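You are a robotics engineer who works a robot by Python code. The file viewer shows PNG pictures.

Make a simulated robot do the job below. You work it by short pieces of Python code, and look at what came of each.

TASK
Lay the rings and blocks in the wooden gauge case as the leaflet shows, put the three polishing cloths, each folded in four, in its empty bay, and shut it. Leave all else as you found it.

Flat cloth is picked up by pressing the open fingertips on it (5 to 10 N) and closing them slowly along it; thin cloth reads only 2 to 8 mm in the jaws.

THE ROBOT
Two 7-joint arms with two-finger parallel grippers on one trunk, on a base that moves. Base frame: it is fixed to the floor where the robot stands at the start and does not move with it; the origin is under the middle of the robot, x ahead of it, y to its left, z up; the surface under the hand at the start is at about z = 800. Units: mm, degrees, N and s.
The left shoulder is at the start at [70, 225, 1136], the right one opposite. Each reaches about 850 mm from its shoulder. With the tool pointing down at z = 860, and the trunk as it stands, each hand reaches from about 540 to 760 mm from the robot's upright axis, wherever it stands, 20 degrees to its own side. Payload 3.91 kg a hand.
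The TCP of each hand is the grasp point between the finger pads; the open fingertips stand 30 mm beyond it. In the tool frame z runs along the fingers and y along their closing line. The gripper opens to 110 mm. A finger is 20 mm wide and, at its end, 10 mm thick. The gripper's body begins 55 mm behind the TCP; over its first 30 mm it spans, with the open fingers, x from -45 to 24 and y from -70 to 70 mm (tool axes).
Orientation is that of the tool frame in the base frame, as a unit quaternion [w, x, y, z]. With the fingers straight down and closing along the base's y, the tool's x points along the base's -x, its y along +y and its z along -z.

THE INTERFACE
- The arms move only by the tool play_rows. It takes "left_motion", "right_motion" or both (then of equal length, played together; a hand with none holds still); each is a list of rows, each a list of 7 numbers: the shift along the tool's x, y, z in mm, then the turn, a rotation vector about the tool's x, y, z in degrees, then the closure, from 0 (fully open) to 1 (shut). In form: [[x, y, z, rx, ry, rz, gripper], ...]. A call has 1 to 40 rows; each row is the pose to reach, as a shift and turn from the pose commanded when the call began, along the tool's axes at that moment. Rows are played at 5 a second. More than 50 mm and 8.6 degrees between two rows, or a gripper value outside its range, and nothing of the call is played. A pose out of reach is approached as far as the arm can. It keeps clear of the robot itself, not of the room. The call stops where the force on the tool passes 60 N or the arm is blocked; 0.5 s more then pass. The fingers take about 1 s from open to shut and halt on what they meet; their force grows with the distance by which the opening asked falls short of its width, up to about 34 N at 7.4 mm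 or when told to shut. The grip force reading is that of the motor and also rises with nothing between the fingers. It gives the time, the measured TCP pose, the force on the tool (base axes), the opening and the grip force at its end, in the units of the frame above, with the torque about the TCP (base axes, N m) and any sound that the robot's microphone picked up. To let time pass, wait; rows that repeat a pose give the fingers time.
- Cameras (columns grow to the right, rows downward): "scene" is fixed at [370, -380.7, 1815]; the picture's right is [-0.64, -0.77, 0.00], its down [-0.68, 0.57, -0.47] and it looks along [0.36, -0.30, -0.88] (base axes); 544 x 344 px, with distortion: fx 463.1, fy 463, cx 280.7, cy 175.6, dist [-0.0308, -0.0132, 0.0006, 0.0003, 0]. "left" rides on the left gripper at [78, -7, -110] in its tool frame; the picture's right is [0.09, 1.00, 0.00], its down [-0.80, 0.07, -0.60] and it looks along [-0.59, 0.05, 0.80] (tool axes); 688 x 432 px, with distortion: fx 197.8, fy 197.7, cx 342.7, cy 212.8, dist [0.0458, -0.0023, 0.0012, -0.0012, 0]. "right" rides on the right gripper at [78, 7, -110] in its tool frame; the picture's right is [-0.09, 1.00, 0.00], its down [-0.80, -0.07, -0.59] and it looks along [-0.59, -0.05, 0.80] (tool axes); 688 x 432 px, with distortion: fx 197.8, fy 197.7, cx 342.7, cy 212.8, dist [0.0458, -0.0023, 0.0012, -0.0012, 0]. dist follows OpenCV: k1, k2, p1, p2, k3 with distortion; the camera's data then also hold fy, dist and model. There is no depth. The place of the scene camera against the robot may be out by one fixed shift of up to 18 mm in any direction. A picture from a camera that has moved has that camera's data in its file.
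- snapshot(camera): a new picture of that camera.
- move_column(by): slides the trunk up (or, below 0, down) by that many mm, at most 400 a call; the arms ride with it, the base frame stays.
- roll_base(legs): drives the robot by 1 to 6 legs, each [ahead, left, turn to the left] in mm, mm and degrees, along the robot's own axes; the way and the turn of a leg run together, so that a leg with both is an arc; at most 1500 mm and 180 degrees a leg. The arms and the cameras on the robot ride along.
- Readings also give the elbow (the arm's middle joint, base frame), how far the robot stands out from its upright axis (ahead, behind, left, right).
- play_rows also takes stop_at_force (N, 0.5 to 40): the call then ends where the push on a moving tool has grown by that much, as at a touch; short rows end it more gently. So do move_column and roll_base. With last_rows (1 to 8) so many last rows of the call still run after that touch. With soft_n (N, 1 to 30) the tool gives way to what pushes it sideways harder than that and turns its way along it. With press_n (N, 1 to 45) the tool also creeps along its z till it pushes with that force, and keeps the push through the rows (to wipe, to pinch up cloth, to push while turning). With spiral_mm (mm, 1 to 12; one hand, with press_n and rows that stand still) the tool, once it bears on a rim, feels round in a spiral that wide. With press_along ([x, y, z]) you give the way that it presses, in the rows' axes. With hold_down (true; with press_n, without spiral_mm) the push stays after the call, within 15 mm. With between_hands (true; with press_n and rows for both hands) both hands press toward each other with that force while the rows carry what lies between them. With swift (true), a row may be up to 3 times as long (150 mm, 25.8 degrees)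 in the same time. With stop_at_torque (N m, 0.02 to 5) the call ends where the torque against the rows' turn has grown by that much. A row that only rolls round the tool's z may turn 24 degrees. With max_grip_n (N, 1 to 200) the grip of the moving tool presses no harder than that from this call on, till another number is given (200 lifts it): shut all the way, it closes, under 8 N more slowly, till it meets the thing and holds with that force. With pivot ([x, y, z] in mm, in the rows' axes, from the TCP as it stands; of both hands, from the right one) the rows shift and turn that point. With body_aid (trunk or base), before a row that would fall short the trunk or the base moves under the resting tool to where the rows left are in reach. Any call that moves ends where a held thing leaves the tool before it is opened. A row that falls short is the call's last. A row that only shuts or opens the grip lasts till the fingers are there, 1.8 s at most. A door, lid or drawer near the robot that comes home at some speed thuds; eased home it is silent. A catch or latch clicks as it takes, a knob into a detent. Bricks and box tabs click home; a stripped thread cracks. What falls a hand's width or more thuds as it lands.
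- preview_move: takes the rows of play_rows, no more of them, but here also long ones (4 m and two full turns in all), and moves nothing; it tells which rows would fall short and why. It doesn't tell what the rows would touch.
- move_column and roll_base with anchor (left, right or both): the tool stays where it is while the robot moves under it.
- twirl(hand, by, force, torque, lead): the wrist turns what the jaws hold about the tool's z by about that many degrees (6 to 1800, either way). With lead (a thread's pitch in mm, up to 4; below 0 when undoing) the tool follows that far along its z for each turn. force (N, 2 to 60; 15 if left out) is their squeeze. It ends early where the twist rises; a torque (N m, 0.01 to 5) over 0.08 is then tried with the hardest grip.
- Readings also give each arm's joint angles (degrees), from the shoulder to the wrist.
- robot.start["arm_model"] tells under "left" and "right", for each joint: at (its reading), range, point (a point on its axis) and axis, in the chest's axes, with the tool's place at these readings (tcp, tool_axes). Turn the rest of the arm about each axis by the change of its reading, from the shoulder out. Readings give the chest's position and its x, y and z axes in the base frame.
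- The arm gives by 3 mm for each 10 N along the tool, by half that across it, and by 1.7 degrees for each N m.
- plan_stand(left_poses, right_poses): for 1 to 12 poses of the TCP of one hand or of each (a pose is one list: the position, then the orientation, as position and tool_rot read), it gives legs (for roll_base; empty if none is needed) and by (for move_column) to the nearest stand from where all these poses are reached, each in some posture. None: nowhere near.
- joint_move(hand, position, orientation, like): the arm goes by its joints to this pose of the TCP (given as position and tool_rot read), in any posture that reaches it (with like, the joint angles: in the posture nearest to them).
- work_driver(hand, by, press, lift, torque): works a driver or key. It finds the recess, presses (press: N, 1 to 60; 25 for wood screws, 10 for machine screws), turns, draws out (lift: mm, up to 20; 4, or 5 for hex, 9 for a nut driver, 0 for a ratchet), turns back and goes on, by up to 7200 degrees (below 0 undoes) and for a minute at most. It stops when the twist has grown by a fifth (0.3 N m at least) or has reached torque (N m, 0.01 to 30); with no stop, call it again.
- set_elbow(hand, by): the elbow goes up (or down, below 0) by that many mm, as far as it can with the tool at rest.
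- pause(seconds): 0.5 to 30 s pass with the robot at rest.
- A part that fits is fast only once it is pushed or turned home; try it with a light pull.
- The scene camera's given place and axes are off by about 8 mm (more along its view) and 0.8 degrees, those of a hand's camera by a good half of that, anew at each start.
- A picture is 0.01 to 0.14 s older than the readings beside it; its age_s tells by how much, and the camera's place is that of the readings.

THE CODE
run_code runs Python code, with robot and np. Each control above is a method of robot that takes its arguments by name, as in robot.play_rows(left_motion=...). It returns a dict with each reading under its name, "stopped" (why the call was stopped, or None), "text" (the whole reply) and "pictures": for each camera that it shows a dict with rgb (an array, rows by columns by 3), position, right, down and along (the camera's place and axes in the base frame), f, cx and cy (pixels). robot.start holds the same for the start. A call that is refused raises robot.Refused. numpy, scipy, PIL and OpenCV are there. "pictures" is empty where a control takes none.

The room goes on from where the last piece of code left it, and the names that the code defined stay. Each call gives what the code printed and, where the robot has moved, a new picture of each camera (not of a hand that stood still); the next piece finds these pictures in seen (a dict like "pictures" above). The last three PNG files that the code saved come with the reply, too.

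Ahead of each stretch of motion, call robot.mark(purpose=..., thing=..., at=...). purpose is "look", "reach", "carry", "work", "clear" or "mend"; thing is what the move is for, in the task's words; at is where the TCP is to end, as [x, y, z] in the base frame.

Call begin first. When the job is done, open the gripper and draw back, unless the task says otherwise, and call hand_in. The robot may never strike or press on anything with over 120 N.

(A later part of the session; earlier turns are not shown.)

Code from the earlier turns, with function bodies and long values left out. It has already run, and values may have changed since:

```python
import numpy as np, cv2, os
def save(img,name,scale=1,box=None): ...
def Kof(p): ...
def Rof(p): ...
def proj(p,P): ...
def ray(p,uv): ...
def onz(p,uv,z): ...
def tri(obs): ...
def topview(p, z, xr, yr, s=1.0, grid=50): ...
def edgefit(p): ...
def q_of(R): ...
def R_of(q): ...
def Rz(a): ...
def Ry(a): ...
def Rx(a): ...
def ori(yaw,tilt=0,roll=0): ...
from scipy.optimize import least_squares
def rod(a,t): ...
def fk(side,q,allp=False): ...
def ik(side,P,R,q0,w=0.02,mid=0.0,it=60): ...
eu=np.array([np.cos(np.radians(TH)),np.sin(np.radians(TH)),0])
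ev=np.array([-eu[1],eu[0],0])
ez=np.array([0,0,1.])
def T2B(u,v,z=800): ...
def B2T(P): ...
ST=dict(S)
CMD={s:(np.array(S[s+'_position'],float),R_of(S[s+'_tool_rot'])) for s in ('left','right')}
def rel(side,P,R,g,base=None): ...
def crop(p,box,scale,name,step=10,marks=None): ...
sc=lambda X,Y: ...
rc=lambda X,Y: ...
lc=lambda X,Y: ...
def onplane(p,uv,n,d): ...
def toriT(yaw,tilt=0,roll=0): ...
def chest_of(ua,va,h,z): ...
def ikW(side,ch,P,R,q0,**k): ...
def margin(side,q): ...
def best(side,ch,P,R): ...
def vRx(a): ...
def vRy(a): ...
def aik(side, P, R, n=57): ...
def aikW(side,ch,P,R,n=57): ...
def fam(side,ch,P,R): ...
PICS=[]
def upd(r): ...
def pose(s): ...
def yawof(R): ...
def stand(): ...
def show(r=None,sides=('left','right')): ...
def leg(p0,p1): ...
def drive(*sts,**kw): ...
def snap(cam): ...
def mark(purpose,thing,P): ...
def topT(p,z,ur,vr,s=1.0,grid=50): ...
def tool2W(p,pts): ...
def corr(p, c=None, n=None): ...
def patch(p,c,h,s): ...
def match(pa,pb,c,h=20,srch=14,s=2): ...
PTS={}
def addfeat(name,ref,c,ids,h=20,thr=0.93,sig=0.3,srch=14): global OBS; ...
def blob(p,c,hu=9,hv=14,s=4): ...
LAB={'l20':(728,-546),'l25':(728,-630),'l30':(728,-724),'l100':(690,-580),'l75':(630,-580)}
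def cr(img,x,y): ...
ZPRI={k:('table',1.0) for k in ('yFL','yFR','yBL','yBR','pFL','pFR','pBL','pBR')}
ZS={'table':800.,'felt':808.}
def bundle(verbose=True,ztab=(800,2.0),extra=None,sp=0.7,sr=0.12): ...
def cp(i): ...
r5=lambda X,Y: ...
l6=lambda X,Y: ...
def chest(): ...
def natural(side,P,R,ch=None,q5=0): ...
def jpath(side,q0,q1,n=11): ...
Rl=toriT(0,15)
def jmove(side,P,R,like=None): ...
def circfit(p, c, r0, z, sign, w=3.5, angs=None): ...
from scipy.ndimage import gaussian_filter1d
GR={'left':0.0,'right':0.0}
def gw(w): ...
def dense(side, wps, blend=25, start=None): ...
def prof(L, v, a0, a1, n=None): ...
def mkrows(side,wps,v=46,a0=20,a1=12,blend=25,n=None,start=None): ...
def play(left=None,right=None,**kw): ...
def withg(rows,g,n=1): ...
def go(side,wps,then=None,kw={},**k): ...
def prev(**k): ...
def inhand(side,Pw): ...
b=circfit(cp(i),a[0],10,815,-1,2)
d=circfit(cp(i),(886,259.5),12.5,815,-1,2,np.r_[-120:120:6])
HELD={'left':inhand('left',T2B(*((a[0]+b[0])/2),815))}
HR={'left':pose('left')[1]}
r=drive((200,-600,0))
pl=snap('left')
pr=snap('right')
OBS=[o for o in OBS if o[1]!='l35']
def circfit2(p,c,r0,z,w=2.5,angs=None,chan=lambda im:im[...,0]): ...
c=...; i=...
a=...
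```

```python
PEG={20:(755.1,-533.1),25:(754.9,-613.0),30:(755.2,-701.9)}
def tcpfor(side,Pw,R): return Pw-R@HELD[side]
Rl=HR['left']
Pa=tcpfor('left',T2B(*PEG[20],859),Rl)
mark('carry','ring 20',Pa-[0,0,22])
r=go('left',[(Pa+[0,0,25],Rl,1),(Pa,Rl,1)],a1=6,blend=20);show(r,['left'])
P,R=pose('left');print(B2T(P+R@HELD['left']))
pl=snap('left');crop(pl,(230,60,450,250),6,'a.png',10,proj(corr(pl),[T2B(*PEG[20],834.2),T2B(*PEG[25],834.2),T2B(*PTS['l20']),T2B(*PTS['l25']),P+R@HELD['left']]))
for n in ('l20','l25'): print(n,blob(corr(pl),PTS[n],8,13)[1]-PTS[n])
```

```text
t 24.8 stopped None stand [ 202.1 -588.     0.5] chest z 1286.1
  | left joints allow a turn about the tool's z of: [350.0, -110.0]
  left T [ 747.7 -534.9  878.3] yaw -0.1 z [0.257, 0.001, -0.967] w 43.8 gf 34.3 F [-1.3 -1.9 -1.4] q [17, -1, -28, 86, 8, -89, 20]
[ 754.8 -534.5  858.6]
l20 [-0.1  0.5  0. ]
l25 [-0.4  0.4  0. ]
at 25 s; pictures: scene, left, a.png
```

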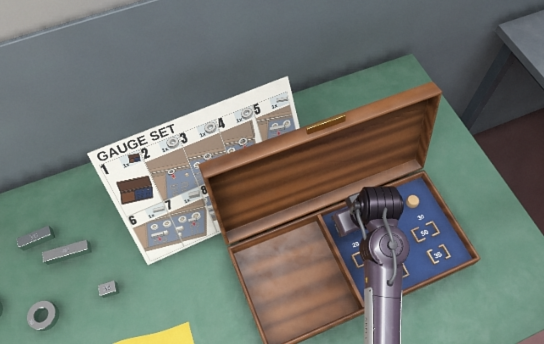

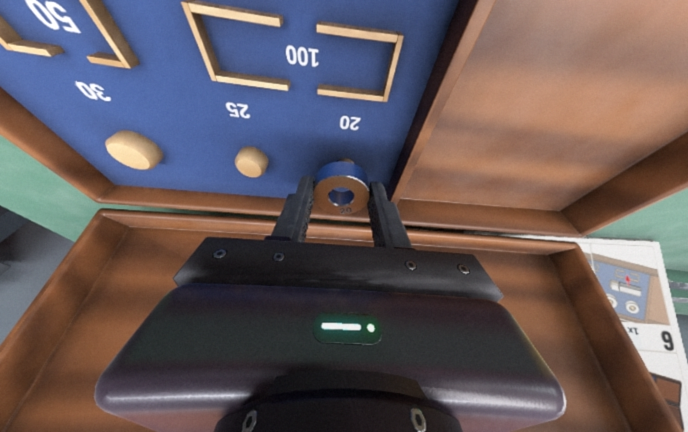

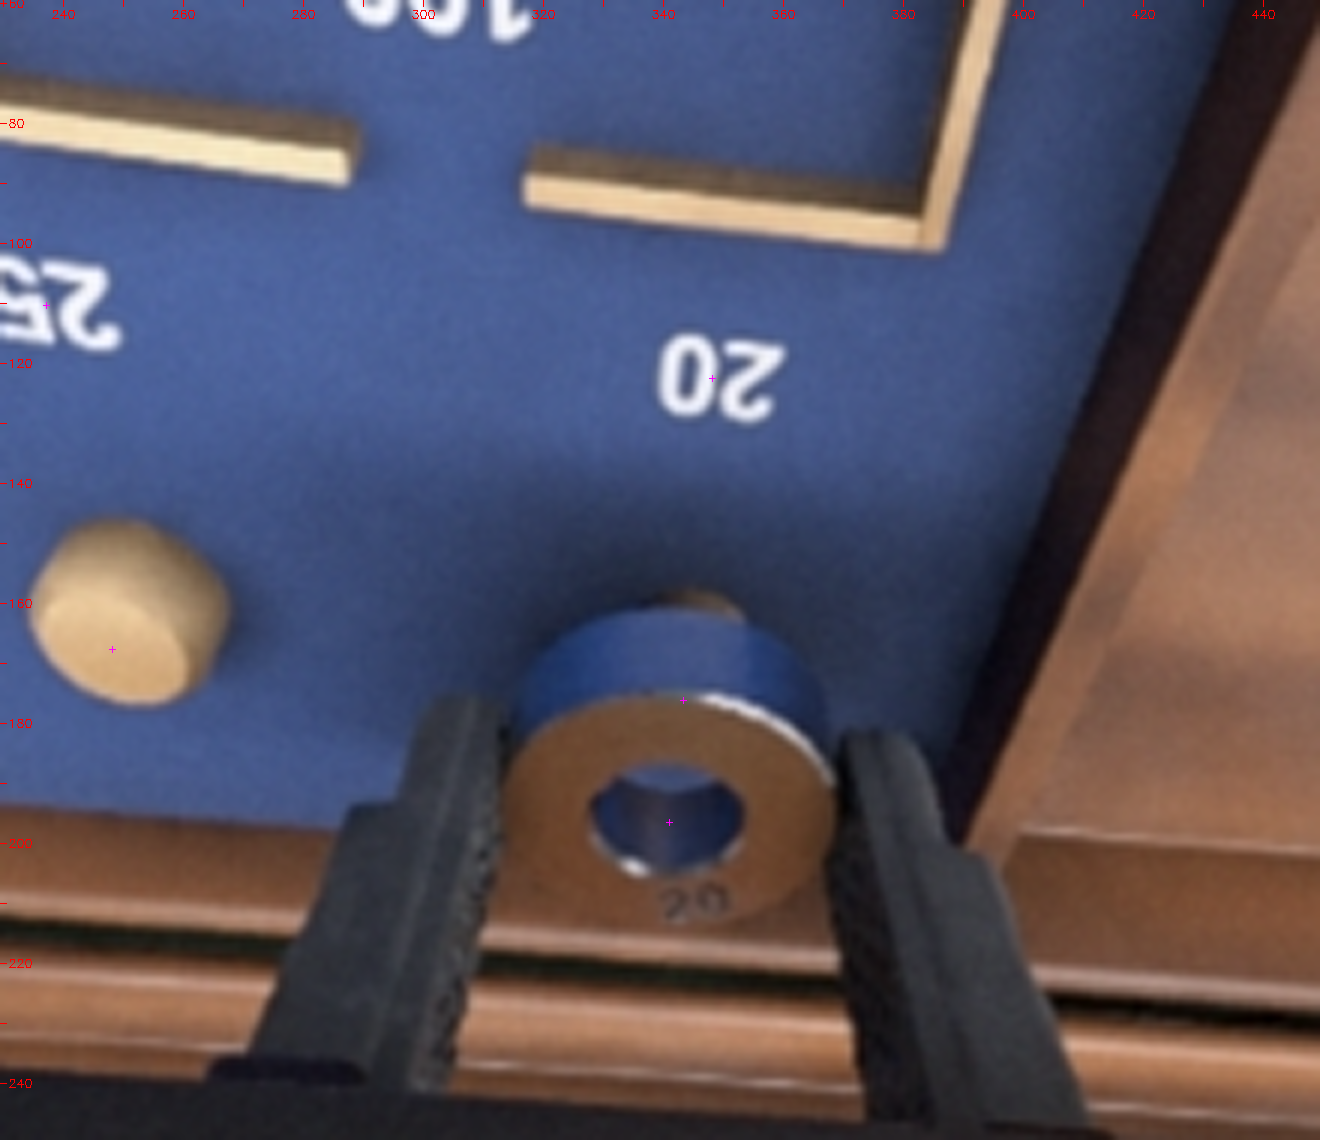

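```python
def ringfit(p,c,ro,ri,pitch=0,front=(-65,65)):
    # fit centre (table axes) and pitch of a ring's top face from colour edges
    im=cv2.GaussianBlur(p['rgb'].astype(np.float32),(0,0),0.6);x=np.array([*c,pitch],float)
    def pts(x,r,a):
        L=np.stack([r*np.cos(a),r*np.sin(a),0*a],-1)@Ry(x[3]).T+x[:3];return L[:,:1]*eu+L[:,1:2]*ev+L[:,2:]*ez
    for it in range(3):
        E=[]
        for r0,angs in ((ro,np.r_[-60:61:6,120:241:6]),(ri,np.r_[0:360:10])):
            for a in np.radians(angs):
                rs=np.arange(r0-1.8,r0+1.81,0.1);uv=proj(p,pts(x,rs,a+0*rs)).astype(np.float32)
                val=cv2.remap(im,uv[:,0][None],uv[:,1][None],cv2.INTER_CUBIC)[0]
                g=np.linalg.norm(np.gradient(gaussian_filter1d(val,3,axis=0),axis=0),axis=1);i=g.argmax()
                if 0<i<len(rs)-1: E.append((r0,*uv[i]))
        E=np.array(E);d=ray(p,E[:,1:]);dT=B2T(d);o=B2T(p['position'])
        def f(x):
            n=Ry(x[3])[:,2];t=((x[:3]-o)@n)/(dT@n);return np.r_[np.linalg.norm(o+dT*t[:,None]-x[:3],axis=1)-E[:,0],(x[2]-c[2])/1.0]
        s=least_squares(f,x,loss='soft_l1',f_scale=0.3);x=s.x
    return x,np.median(np.abs(s.fun))
for i in (8,9,11):
    p=corr(PICS[i]);P,R=p['tcp'];c=B2T(P+R@HELD['left']);x,e=ringfit(p,c,22.5,10);print(i,c,x,e)
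```

```text
8 [975.3 286.7 815. ] [975.2 286.6 814.9   0.6] 0.32406404456728666
9 [ 712.8 -516.5  899.8] [ 712.9 -516.4  899.7   -1.1] 0.4027369604377409
11 [ 754.8 -534.5  858.6] [ 756.5 -534.5  856.8   -2.8] 0.425367906604464
at 25 s; pictures: none, as the robot has not moved
```

```python
def lower(side,Pend,R,first=5,f=7,step=4.5,**kw):
    P,_=CMD[side];g=GR[side];z0=P[2]
    zs=np.r_[z0-first/2,np.arange(z0-first,Pend[2],-step),Pend[2]]
    rows=[rel(side,[Pend[0],Pend[1],z],R,g) for z in zs]
    return play(**{side:rows},stop_at_force=f,**kw)
Pe=tcpfor('left',T2B(754.6,-532.8,834.5),Rl)
r=lower('left',Pe,Rl);show(r,['left'])
P,R=pose('left');print(B2T(P+R@HELD['left']))
pl=snap('left');crop(pl,(230,90,450,250),6,'a.png',10)
```

```text
t 26.6 stopped None stand [ 202.  -587.9    0.5] chest z 1286.2
  | left joints allow a turn about the tool's z of: [340.0, -80.0]
  left T [ 747.4 -533.1  855.7] yaw -0.1 z [0.257, 0.001, -0.967] w 43.8 gf 33.0 F [-0.8 -0.1  1. ] q [16, -1, -27, 84, 8, -85, 19]
[ 754.6 -532.7  836. ]
at 27 s; pictures: scene, left, a.png
```

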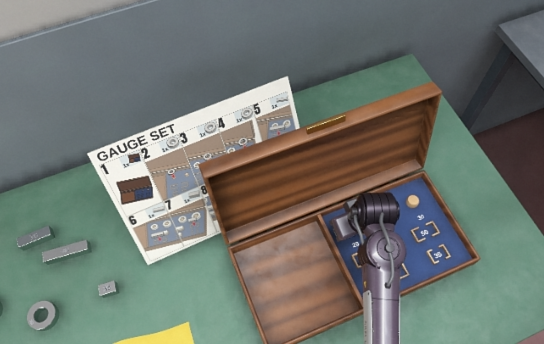

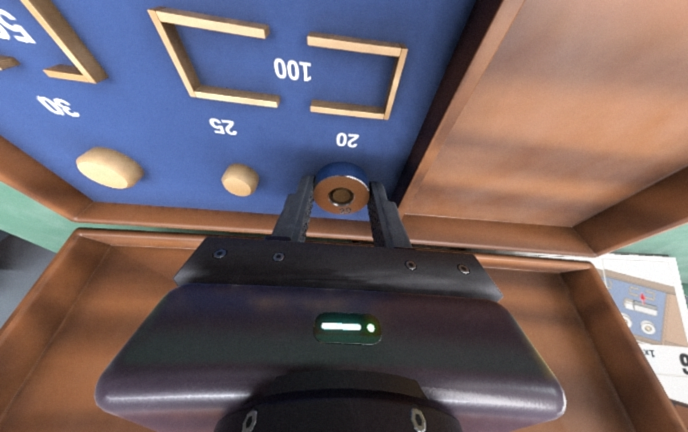

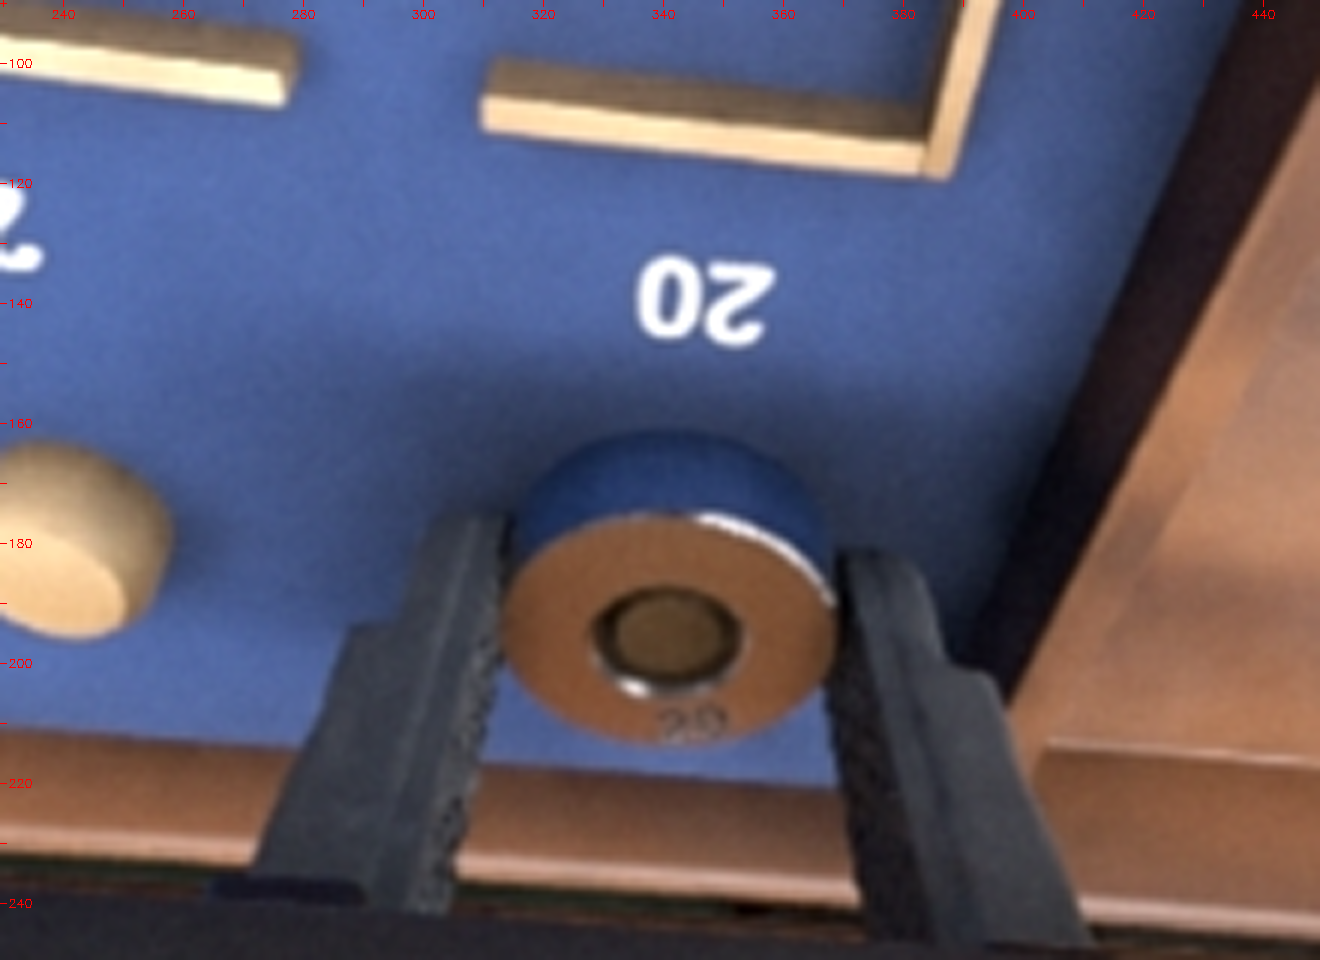

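```python
def release(side,w,wps,**k):
    P,R=CMD[side];GR[side]=gw(w)
    rows=[[0,0,0,0,0,0,gw(w)]]+mkrows(side,wps,**k)
    return play(**{side:rows})
mark('clear','ring 20',T2B(715,-470,925))
P,R=CMD['left'];R10=toriT(0,10)
r=release('left',52,[(P+[0,0,40],R,gw(52)),(T2B(715,-440,925),R10,gw(75))],blend=25,a0=12);show(r,['left'])
pl=snap('left');save(pl,'a.png',2)
ch=chest_of(285,130,0,1286)
for P in (T2B(815,150,925),T2B(760,20,930)):
    qr=natural('right',P,R10,ch);print(qr)
    c,Rc=ch
    for t in np.linspace(0,1,11):
        q=np.array(ST['right_joint angles'])*(1-t)+qr*t;Pq,Rq,pts,_=fk('right',q,True)
        print('%.1f'%t,B2T(c+Rc@Pq),np.round(B2T(Rc@Rq[:,2]),2).tolist(),'elbow',B2T(c+Rc@pts[3]),'wrist',B2T(c+Rc@pts[5]))
```

```text
t 30.1 stopped None stand [ 202.  -587.9    0.5] chest z 1286.3
  | left joints allow a turn about the tool's z of: [0.0, -210.0]
  left T [ 714.7 -440.4  924.3] yaw 0.2 z [0.169, 0.002, -0.986] w 75.6 gf 0.0 F [-0.8 -1.4 -0.9] q [11, -6, -2, 100, -28, -104, 30]
[ 24.   -8.5 -30.6  82.5   0.  -98.8  31.7]
0.0 [ 657.5 -270.2 1300.4] [0.01, -0.0, -1.0] elbow [ 356.5 -265.3 1533. ] wrist [ 656.4 -269.4 1490.4]
0.1 [ 702.8 -321.5 1254.9] [0.21, 0.04, -0.98] elbow [ 353.  -324.7 1478.1] wrist [ 663.7 -329.8 1440.6]
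0.2 [ 752.4 -354.6 1200.9] [0.4, 0.08, -0.91] elbow [ 355.3 -367.2 1409.6] wrist [ 675.7 -369.5 1374.1]
0.3 [ 801.7 -368.7 1142.6] [0.57, 0.08, -0.82] elbow [ 364.  -389.6 1332.9] wrist [ 692.9 -383.7 1297.7]
0.4 [ 846.  -362.8 1082.2] [0.69, 0.04, -0.72] elbow [ 378.7 -390.4 1253.9] wrist [ 714.8 -370.  1219.5]
0.5 [ 881.3 -334.4 1021.5] [0.75, -0.03, -0.67] elbow [ 398.4 -369.4 1178.8] wrist [ 739.6 -327.9 1147.9]
0.6 [ 904.5 -280.9  964.6] [0.74, -0.11, -0.67] elbow [ 421.1 -328.3 1113.3] wrist [ 764.2 -259.8 1090.9]
0.7 [ 912.4 -200.7  917.8] [0.67, -0.16, -0.72] elbow [ 444.3 -270.  1062.3] wrist [ 785.  -170.4 1055.4]
0.8 [902.1 -96.3 890.3] [0.55, -0.16, -0.82] elbow [ 465.1 -198.7 1029.3] wrist [ 797.5  -66.6 1046.2]
0.9 [870.6  24.7 890.9] [0.38, -0.1, -0.92] elbow [ 480.7 -119.8 1016.5] wrist [ 797.9   43.2 1065.5]
1.0 [816.3 149.3 925.9] [0.18, -0.0, -0.98] elbow [ 488.2  -38.9 1024.4] wrist [ 782.6  149.7 1112.9]
[   7.2    0.9  -18.3  107.1    0.  -104.1   18.3]
0.0 [ 657.5 -270.2 1300.4] [0.01, -0.0, -1.0] elbow [ 356.5 -265.3 1533. ] wrist [ 656.4 -269.4 1490.4]
0.1 [ 699.2 -309.5 1244.9] [0.17, 0.02, -0.99] elbow [ 358.3 -321.3 1482.1] wrist [ 667.2 -313.4 1432.2]
0.2 [ 745.5 -327.1 1187.6] [0.35, 0.06, -0.93] elbow [ 361.8 -362.7 1418.9] wrist [ 678.6 -337.6 1365.1]
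0.3 [ 790.9 -326.7 1134.8] [0.53, 0.07, -0.84] elbow [ 366.7 -386.9 1347.4] wrist [ 690.2 -340.8 1295.3]
0.4 [ 829.5 -313.3 1088.8] [0.67, 0.05, -0.74] elbow [ 372.9 -392.3 1272.2] wrist [ 701.4 -323.4 1228.8]
0.5 [ 856.6 -290.5 1047.9] [0.76, -0.01, -0.65] elbow [ 380.  -378.7 1198.2] wrist [ 711.7 -287.8 1170.9]
0.6 [ 869.1 -258.7 1009.6] [0.78, -0.11, -0.61] elbow [ 387.4 -346.8 1130. ] wrist [ 720.4 -237.2 1125.9]
0.7 [ 865.3 -214.5  972.8] [0.73, -0.2, -0.66] elbow [ 394.6 -298.7 1072. ] wrist [ 726.8 -176.2 1097.2]
0.8 [ 845.1 -153.6  941.2] [0.6, -0.23, -0.76] elbow [ 401.  -237.5 1027.9] wrist [ 730.4 -109.8 1086.3]
0.9 [809.7 -74.2 923.6] [0.41, -0.16, -0.89] elbow [ 405.9 -167.1 1000.5] wrist [ 730.8  -42.9 1093.5]
1.0 [761.3  19.2 931. ] [0.18, -0.0, -0.98] elbow [408.8 -91.9 991.6] wrist [ 727.6   19.7 1118. ]
at 30 s; pictures: scene, left, a.png
```

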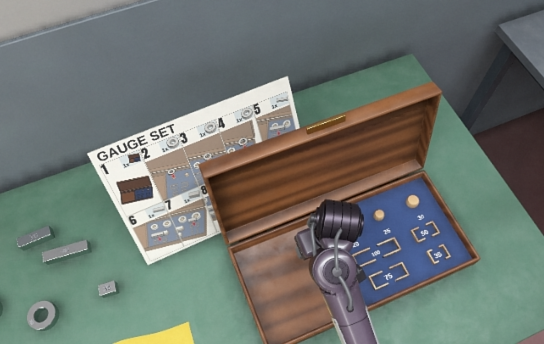

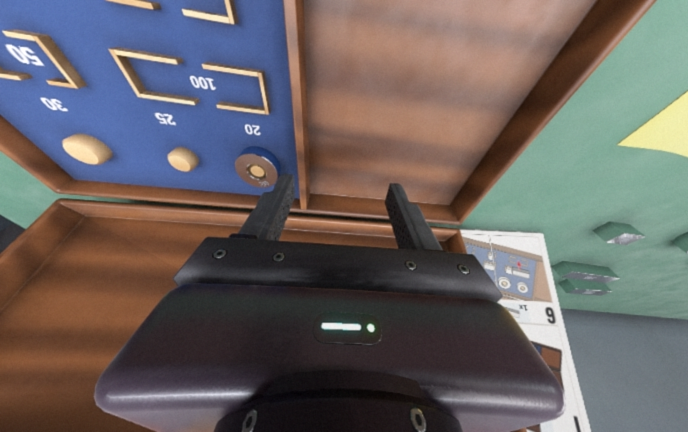

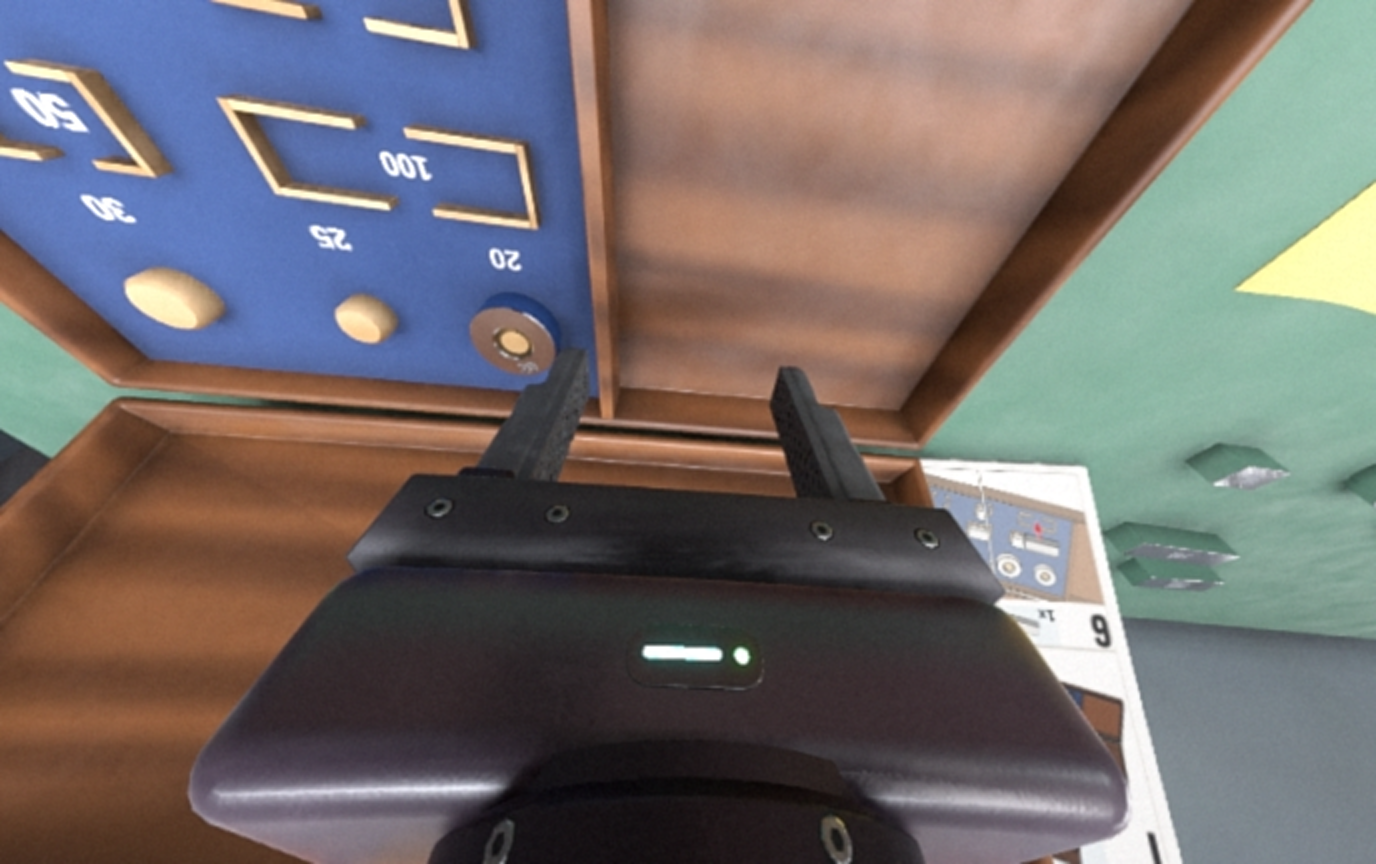

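```python
mark('reach','ring 25',T2B(798,278,925))
r=drive((285,130,0));show(r)
pl=snap('left');pr=snap('right')
for i in (pl['id'],):
    a=circfit(cp(i),PTS['r25'][:2],26.5,815.1,1,2.5);b=circfit(cp(i),a[0],12.5,815.1,-1,2);print(a,b)
    a=circfit(cp(i),PTS['r30'][:2],30,815.1,1,2.5);b=circfit(cp(i),a[0],15,815.1,-1,2);print(a,b)
rowsR=mkrows('right',[(T2B(740,-40,930),R10,gw(82))]);prev(right=rowsR)
```

```text
t 34.2 stopped None stand [285.7 124.2  -0.1] chest z 1286.3
  left T [797.9 268.4 924.2] yaw 0.2 z [0.169, 0.004, -0.986] w 75.6 gf 0.0 F [-0.9 -0.5 -1.7] q [11, -6, -2, 100, -28, -104, 30]
  right T [ 665.  -281.8 1296.2] yaw 0.1 z [-0.002, 0.002, -1.0] w 110.1 gf 0.1 F [-1.3  2.2  2.1] q [3, 144, 7, 103, -84, 55, 108]
(array([886.2, 259.8]), np.float64(26.51767500318296), np.float64(0.4539060168285438)) (array([885.8, 259.7]), np.float64(12.314661970495534), np.float64(0.3287443123579079))
(array([831.9, 147.8]), np.float64(30.045250479497593), np.float64(0.19612988942476406)) (array([831.7, 147.9]), np.float64(15.49929333915405), np.float64(0.26644216271563526))
right hand would fall short: row 11, 12 (row 11: joint 1, 2 at its end (1 is at the shoulder); short by 4.0 mm and 0.0 degrees; another posture of the arm reaches the last pose; with body_aid the robot looks for a place from which the rows are in reach)
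at 34 s; pictures: scene, right, left
```

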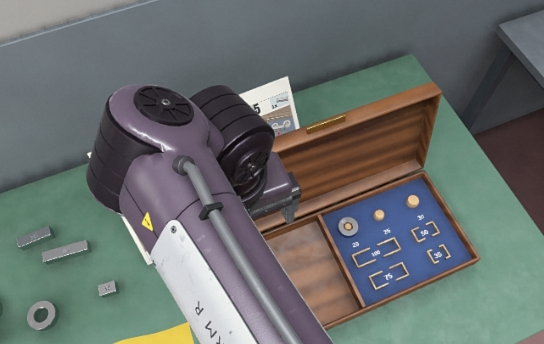

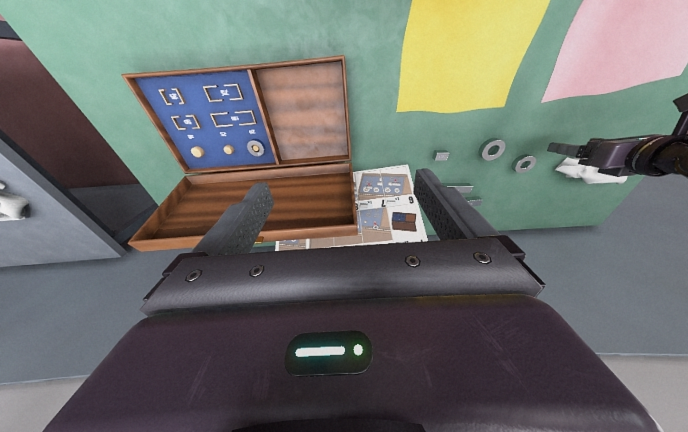

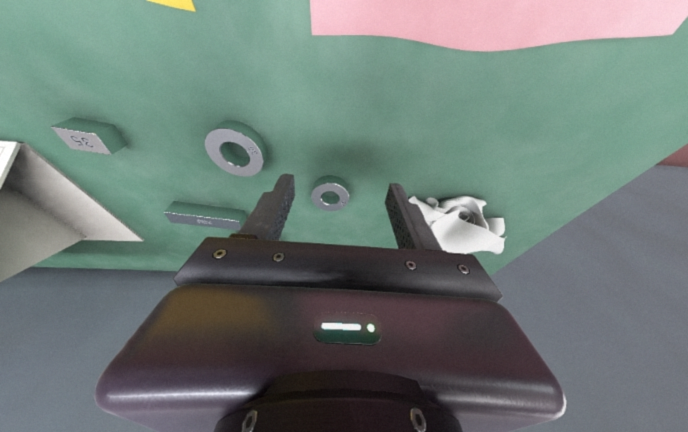

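```python
def lid_dist(Pt):
    # distance of table-axes points to the open lid (a slab) and the leaflet
    Pt=np.atleast_2d(Pt);a=np.radians(12.7);e1=np.array([np.sin(a),0,np.cos(a)]);e2=np.array([np.cos(a),0,-np.sin(a)])
    d=Pt-[816,0,838];s=d@e1;t=d@e2
    box=lambda x,lo,hi:np.maximum(np.maximum(lo-x,x-hi),0)
    return np.sqrt(box(s,0,242)**2+box(t,0,35)**2+box(Pt[:,1],-766,-265)**2)
HANDPTS=np.array([[x,y,30] for x in(-10,10) for y in(-65,65)]+[[x,y,z] for x in(-45,24) for y in(-70,0,70) for z in(-55,-85)]+[[x,y,z] for x in(-45,30) for y in(-70,0,70) for z in(-125,)]+[[x,y,z] for x in(70,100) for y in(-30,30) for z in(-100,-130)],float)
def simj(side,q0,q1,ch):
    c,Rc=ch;out=[]
    for t in np.linspace(0,1,21):
        Pq,Rq,pts,_=fk(side,np.array(q0)*(1-t)+q1*t,True);out.append((B2T(c+Rc@Pq),B2T(c+(Pq+HANDPTS@Rq.T)@Rc.T)))
    Ps=np.array([o[0] for o in out]);H=np.vstack([o[1] for o in out]);d=Ps[-1]-Ps[0];d/=np.linalg.norm(d)
    return np.linalg.norm(np.cross(Ps-Ps[0],d),axis=1).max(),lid_dist(H).min(),H[:,2].min(),H[:,0].max()
for tgt in [(600,-40,930,10),(620,-90,930,10),(650,0,930,10),(680,-20,930,10),(700,-90,930,10),(600,-90,900,0),(650,-50,900,0)]:
    P=T2B(*tgt[:3]);R=toriT(0,tgt[3]);Q,m=aikW('right',chest(),P,R,29);best_=[]
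    for q,mm in zip(Q,m):
        if q[5]<-40 and q[1]<70 and mm>5: best_.append((simj('right',ST['right_joint angles'],q,chest()),q))
    for b,q in sorted(best_,key=lambda b:-b[0][1])[:3]: print(tgt,np.round(b),q.round())
```

```text
(600, -40, 930, 10) [160.  75. 875. 766.] [ -26.  -17.    4.  137.  -54. -104.   39.]
(600, -40, 930, 10) [161.  71. 875. 769.] [ -27.  -14.    2.  137.  -48. -103.   37.]
(600, -40, 930, 10) [163.  66. 876. 774.] [ -27.  -10.   -0.  137.  -42. -103.   35.]
(620, -90, 930, 10) [224.  38. 897. 914.] [  -7.   38.  -36.  133.   72. -108.  -23.]
(620, -90, 930, 10) [227.  34. 898. 917.] [  -3.   41.  -41.  133.   78. -110.  -25.]
(620, -90, 930, 10) [149.  33. 895. 824.] [ -23.  -16.   10.  136.  -36. -103.   18.]
(650, 0, 930, 10) [190.  49. 864. 784.] [ -14.  -16.   -2.  126.  -54. -109.   48.]
(650, 0, 930, 10) [191.  44. 865. 791.] [ -15.  -12.   -4.  126.  -48. -108.   46.]
(650, 0, 930, 10) [192.  39. 866. 797.] [ -15.   -9.   -7.  127.  -42. -107.   43.]
(680, -20, 930, 10) [181.  25. 879. 816.] [  -8.  -17.    4.  122.  -54. -109.   43.]
(680, -20, 930, 10) [181.  21. 879. 821.] [  -9.  -14.    1.  122.  -48. -108.   41.]
(680, -20, 930, 10) [182.  17. 879. 827.] [  -9.  -12.   -1.  123.  -42. -107.   38.]
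(700, -90, 930, 10) [225.   7. 896. 931.] [  -2.   20.  -21.  121.   48. -108.  -21.]
(700, -90, 930, 10) [231.   6. 897. 934.] [   0.   22.  -24.  120.   54. -109.  -24.]
(700, -90, 930, 10) [220.   1. 896. 928.] [  -3.   17.  -19.  121.   42. -107.  -18.]
(600, -90, 900, 0) [174.  20. 863. 831.] [ -21.  -17.   11.  130.  -36. -109.   18.]
(600, -90, 900, 0) [177.  16. 862. 835.] [ -22.  -13.    9.  130.  -30. -108.   15.]
(600, -90, 900, 0) [180.  13. 862. 839.] [ -23.  -11.    7.  131.  -24. -108.   13.]
(650, -50, 900, 0) [198.   0. 856. 858.] [ -13.   -5.   -3.  122.  -18. -110.   19.]
(650, -50, 900, 0) [201.   0. 856. 864.] [ -13.   -3.   -5.  122.  -12. -110.   16.]
(650, -50, 900, 0) [205.   0. 856. 870.] [ -13.   -0.   -7.  122.   -6. -109.   13.]
at 34 s; pictures: none, as the robot has not moved
```

```python
def ringgrasp(side,name,c,ro,ri,R):
    d=R[:,2];tip=T2B(c[0],c[1],809.5)+d*(5.5/-d[2]);Pg=tip-30*d
    mark('reach',name,Pg);w=gw(2*ro+22)
    rows=mkrows(side,[(Pg-55*d,R,w),(Pg,R,w)],a1=7,blend=35)
    r=play(**{side:withg(rows,1.0)});show(r,[side])
    p=snap(side);P,Rm=pose(side)
    x,e=ringfit(corr(p),[c[0],c[1]+(B2T(P)-B2T(Pg))[1],815.1],ro,ri);print('ring',x,e)
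    HELD[side]=inhand(side,T2B(*x[:3]));HR[side]=Rm;print(HELD[side]);return p
p=ringgrasp('left','ring 25',(886.1,259.7),26.5,12.5,R10)
crop(p,(270,120,420,260),6,'a.png')
if 50<ST['left_gripper_width']<55:
    mark('carry','ring 25',T2B(705,-600,915))
    P,R=CMD['left']
    r=go('left',[(P+[0,0,50],R,1),(T2B(790,200,915),R,1)],blend=40);show(r,['left'])
    r=drive((200,-675,0)) if False else drive((190,-640,0));show(r)
    pl=snap('left')
```

```text
t 37.2 stopped None stand [285.7 124.6  -0.1] chest z 1286.3
  | left joints allow a turn about the tool's z of: [330.0, -130.0]
  left T [881.9 260.8 833.8] yaw -0.0 z [0.173, 0.002, -0.985] w 51.9 gf 34.2 F [-1.1 -0.1  0.4] q [25, 0, -10, 68, -23, -83, 32]
ring [886.3 261.3 815.1  -0.6] 0.28080609275397883
[-1.1  0.5 19.1]
t 39.0 stopped None stand [285.7 124.6  -0.1] chest z 1286.3
  | left joints allow a turn about the tool's z of: [10.0, -200.0]
  left T [789.7 201.  914.9] yaw -0.1 z [0.172, -0.004, -0.985] w 51.9 gf 33.9 F [-0.7  0.1 -4.3] q [12, -5, -14, 98, -23, -101, 37]
t 44.1 stopped None stand [ 188.  -632.5    0.1] chest z 1286.3
  left T [ 694.8 -555.8  914.8] yaw -0.1 z [0.172, -0.004, -0.985] w 51.9 gf 34.2 F [-2.  -0.9 -3. ] q [12, -5, -15, 98, -23, -101, 37]
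  right T [  570.3 -1036.2  1296.5] yaw 0.1 z [-0.002, -0.0, -1.0] w 110.1 gf 0.1 F [-0.8  0.6  1. ] q [3, 144, 7, 103, -84, 55, 108]
at 44 s; pictures: scene, right, left, a.png
```

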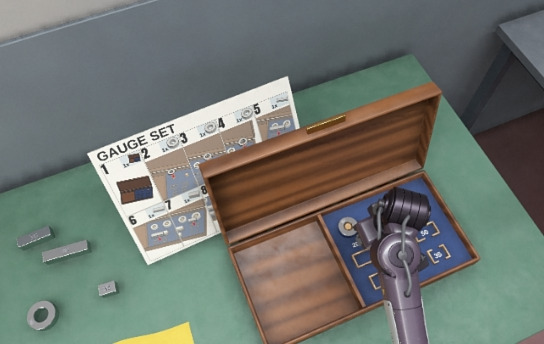

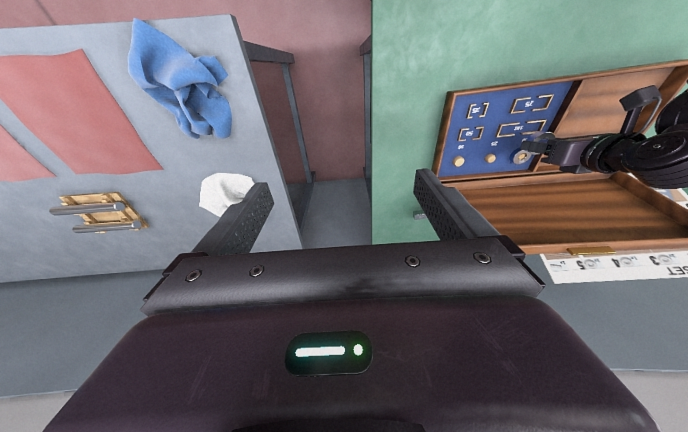

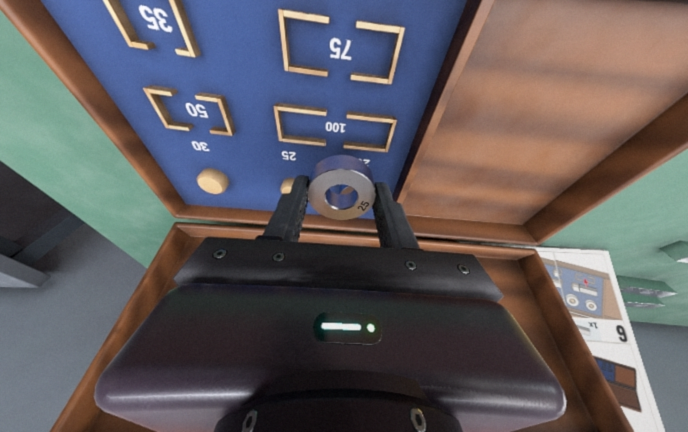

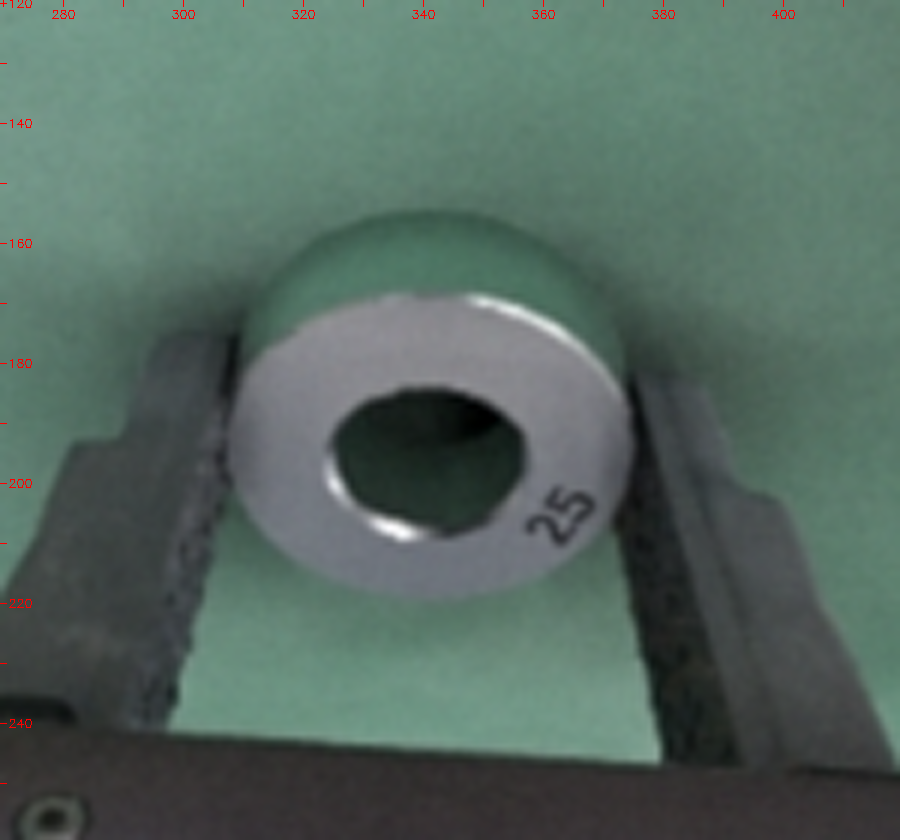

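```python
def labeloff(p,names):
    d=[]
    for n in names:
        m=blob(corr(p),PTS[n],8,13)
        if m is not None: d.append((m[1]-PTS[n])[:2])
    d=np.array(d);print('label offsets',d.round(1).tolist());return np.median(d,0)
def ringplace(side,k,ro,ri,labs):
    R=HR[side];Pa=tcpfor(side,T2B(*PEG[k],859),R);mark('carry','ring %d'%k,Pa-[0,0,23])
    r=go(side,[(Pa+[0,0,22],R,1),(Pa,R,1)],a1=6,blend=20);show(r,[side])
    p=snap(side);P,Rm=pose(side);c=B2T(P+Rm@HELD[side]);x,e=ringfit(corr(p),c,ro,ri);print(c,x,e)
    d=labeloff(p,labs)
    if np.abs(d).max()>2 or abs(x[3])>5 or np.abs(x[:2]-c[:2]).max()>2.5: print('check');return p
    Pe=tcpfor(side,T2B(PEG[k][0]+d[0]*0.7,PEG[k][1]+d[1]*0.7,834.6),R)
    r=lower(side,Pe,R);show(r,[side]);P,Rm=pose(side);print(B2T(P+Rm@HELD[side]))
    return snap(side)
print(labeloff(pl,['l25','l30','l100','l50','l75','l35']))
p=ringplace('left',25,26.5,12.5,['l20','l25','l30']);crop(p,(230,90,450,250),6,'a.png',10)
for tgt in [(600,-900,950,10),(620,-860,950,10),(650,-860,950,15),(560,-860,950,10)]:
    P=T2B(*tgt[:3]);R=toriT(0,tgt[3]);q=natural('right',P,R);print(tgt,q,np.round(simj('right',ST['right_joint angles'],q,chest())))
```

```text
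label offsets [[-1.0, 0.6], [-1.1, 0.8], [-0.7, 0.6], [-1.0, 1.0], [-0.4, 0.5]]
[-1.   0.6]
t 45.6 stopped None stand [ 187.9 -632.7    0.1] chest z 1286.3
  | left joints allow a turn about the tool's z of: [350.0, -110.0]
  left T [ 751.2 -613.3  877.3] yaw 0.1 z [0.174, 0.007, -0.985] w 51.9 gf 34.3 F [ 0.6 -0.5 -2.5] q [25, -6, -23, 75, -18, -91, 42]
[ 755.6 -612.7  858.6] [ 755.7 -612.8  858.5   -2.5] 0.392661083070621
label offsets [[-0.4, 0.8], [-0.7, 0.4], [-0.7, 0.5]]
t 47.2 stopped None stand [ 188.  -632.6    0.1] chest z 1286.4
  | left joints allow a turn about the tool's z of: [340.0, -70.0]
  left T [ 750.3 -613.2  855.8] yaw -0.1 z [0.18, -0.003, -0.984] w 51.6 gf 33.2 F [ 1.7 -0.6  2.1] q [24, -6, -24, 73, -18, -87, 42]
[ 754.8 -612.7  837.2]
(600, -900, 950, 10) [  -6.8   -2.6    8.7  125.2    0.  -108.    -8.9] [190. 209. 920. 816.]
(620, -860, 950, 10) [  -3.8   -0.1    0.8  122.     0.  -108.    -0.6] [189. 172. 917. 815.]
(650, -860, 950, 15) [  -1.5   -0.1    0.8  119.     0.  -102.3   -0.6] [181. 152. 919. 823.]
(560, -860, 950, 10) [ -16.    -0.3    0.9  132.9    0.  -106.8   -0.8] [178. 174. 915. 788.]
at 47 s; pictures: scene, left, a.png
```

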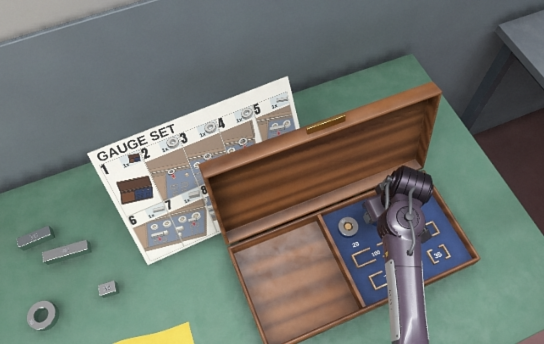

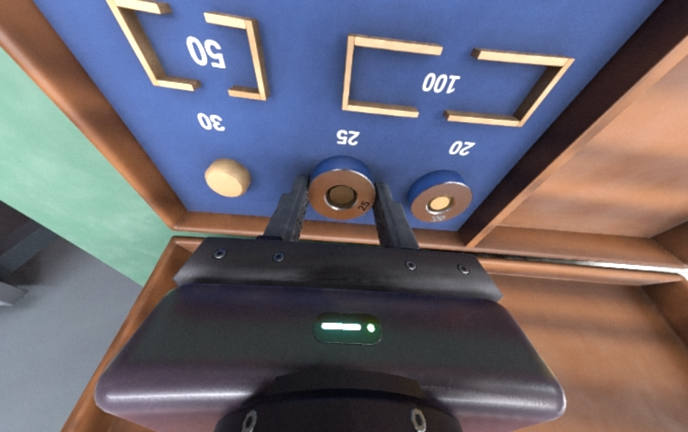

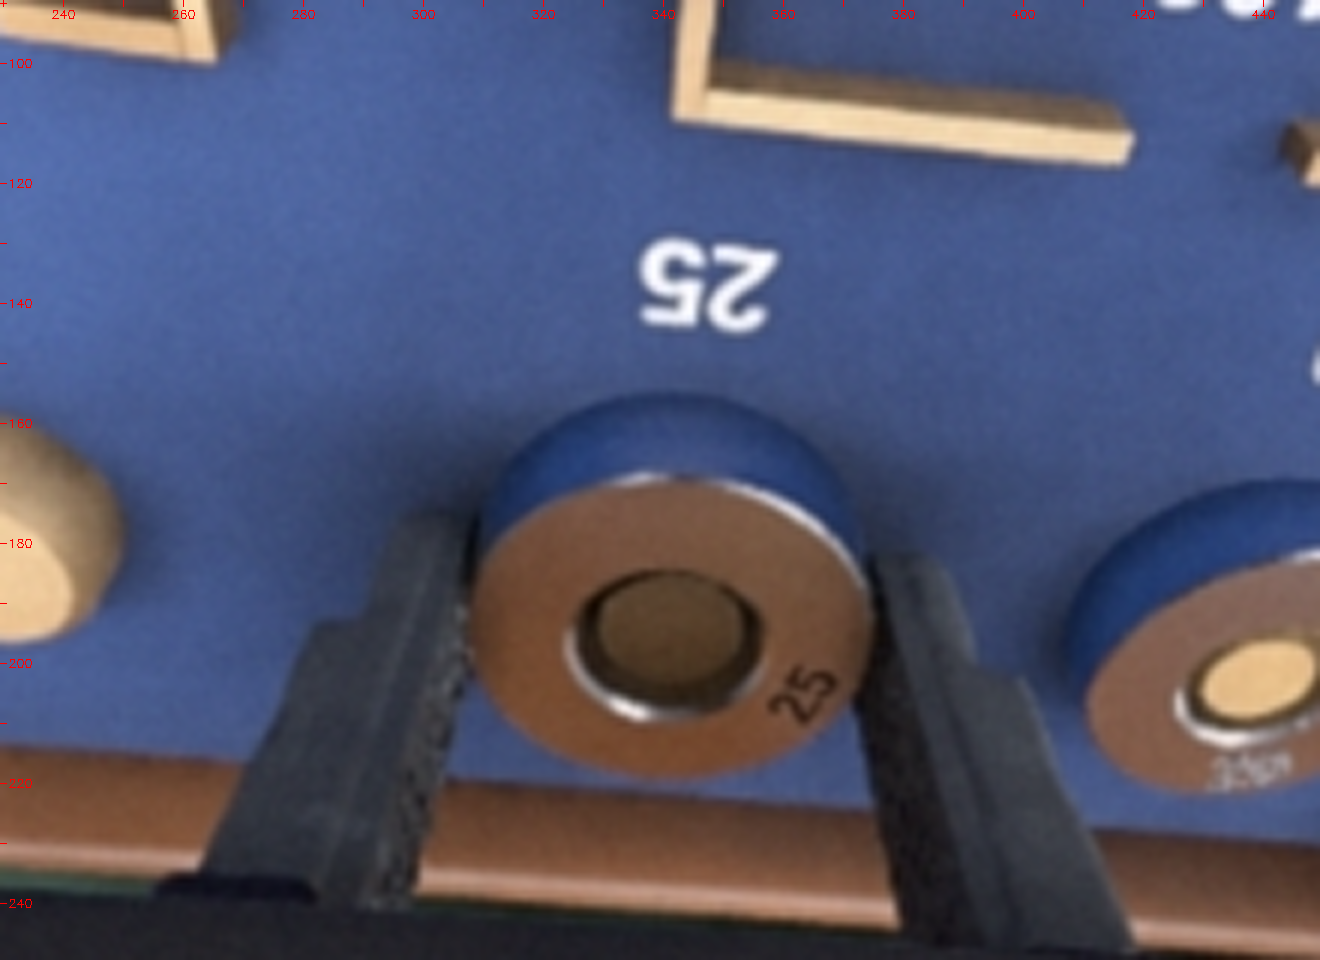

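```python
mark('clear','ring 25',T2B(690,-470,925))
P,R=CMD['left']
r=release('left',61,[(P+[0,0,40],R,gw(61)),(T2B(690,-470,925),R10,gw(82))],blend=25,a0=12);show(r,['left'])
Pr=T2B(620,-860,930);Rr=toriT(85)
qr=natural('right',Pr,Rr);print(qr,np.round(simj('right',ST['right_joint angles'],qr,chest())))
mark('reach','block 100',Pr)
try:
    r=jmove('right',Pr,Rr,qr);show(r)
except robot.Refused as e: print('refused',e)
```

```text
t 51.1 stopped None stand [ 187.9 -632.7    0.1] chest z 1286.4
  | left hand out of reach, approached as far as the arm can: row 9 (row 9: the arm would meet the robot's body; short by 10.0 mm and 0.0 degrees)
  | left joints allow a turn about the tool's z of: [0.0, -210.0]
  left T [ 693.6 -478.4  921.8] yaw -0.0 z [0.165, -0.001, -0.986] w 81.6 gf 0.1 F [-0.3 -1.  -1.4] q [10, -9, 2, 102, -36, -104, 34]
[   1.     0.1    0.7  114.     0.  -114.8  -85.5] [219. 161. 893. 837.]
t 57.4 stopped None stand [ 187.9 -632.7    0.1] chest z 1286.2
  left T [ 693.5 -478.   921.5] yaw -0.0 z [0.165, -0.001, -0.986] w 81.6 gf 0.0 F [-0.6 -0.2 -0.2] q [10, -8, 1, 102, -36, -104, 33]
  right T [ 620.4 -859.8  929.8] yaw 85.1 z [0.002, -0.001, -1.0] w 110.1 gf 0.1 F [-0.5  1.4  1.6] q [0, 0, 1, 115, -2, -115, -84]
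at 57 s; pictures: scene, right, left
```

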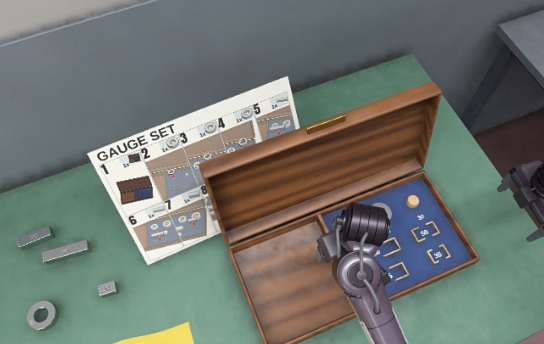

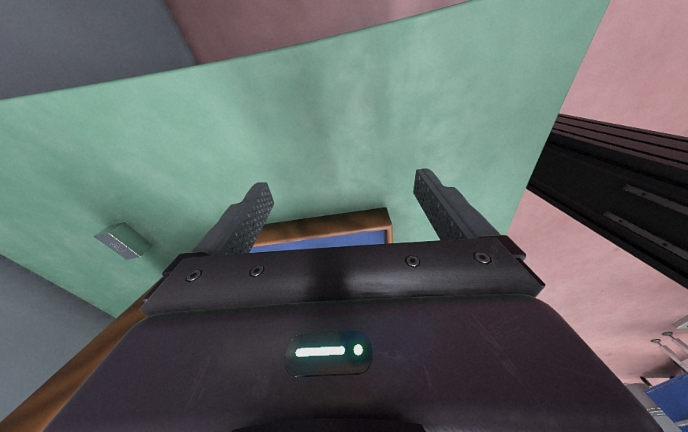

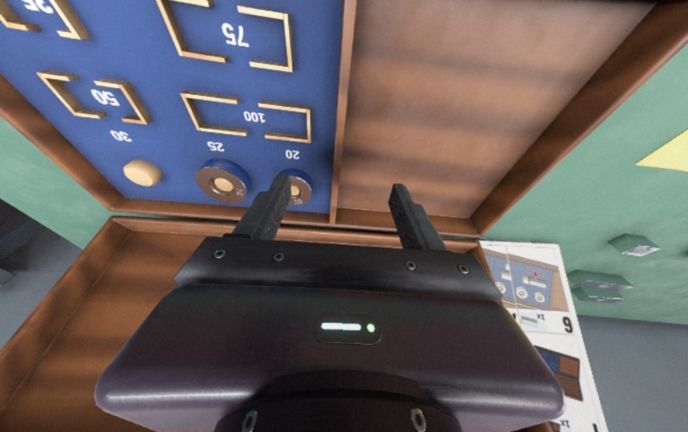

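```python
pr=snap('right');pl=snap('left');p=corr(pr);o=B2T(p['position']);print(o)
for uv in [(560,114),(686,140),(530,187),(686,292),(600,133),(620,185)]:
    d=B2T(ray(p,uv)[0]);t=(-633-o[1])/d[1];t2=(-633-40-o[1])/d[1];print(uv,'at v=axis',o+t*d,'40 right',o+t2*d)
save(pr,'a.png',2)
save(topT(p,819,(900,1030),(-850,-700),6,20),'b.png')
save(np.hstack([topT(cp(i),819,(900,1050),(0,190),3.5,20) for i in (6,7)]),'c.png')
```

```text
[ 606.9 -932.2 1034.6]
(560, 114) at v=axis [-169.9 -633.   186.9] 40 right [ -66.  -673.   300.2]
(686, 140) at v=axis [-160.6 -633.   522.4] 40 right [ -58.  -673.   590.9]
(530, 187) at v=axis [ 223.2 -633.   622. ] 40 right [ 274.5 -673.   677.2]
(686, 292) at v=axis [ 239.2 -633.   879.5] 40 right [ 288.3 -673.   900.2]
(600, 133) at v=axis [ -99.6 -633.   405.9] 40 right [  -5.2 -673.   490. ]
(620, 185) at v=axis [  91.  -633.   658.1] 40 right [ 160.  -673.   708.5]
at 57 s; pictures: a.png, b.png, c.png
```

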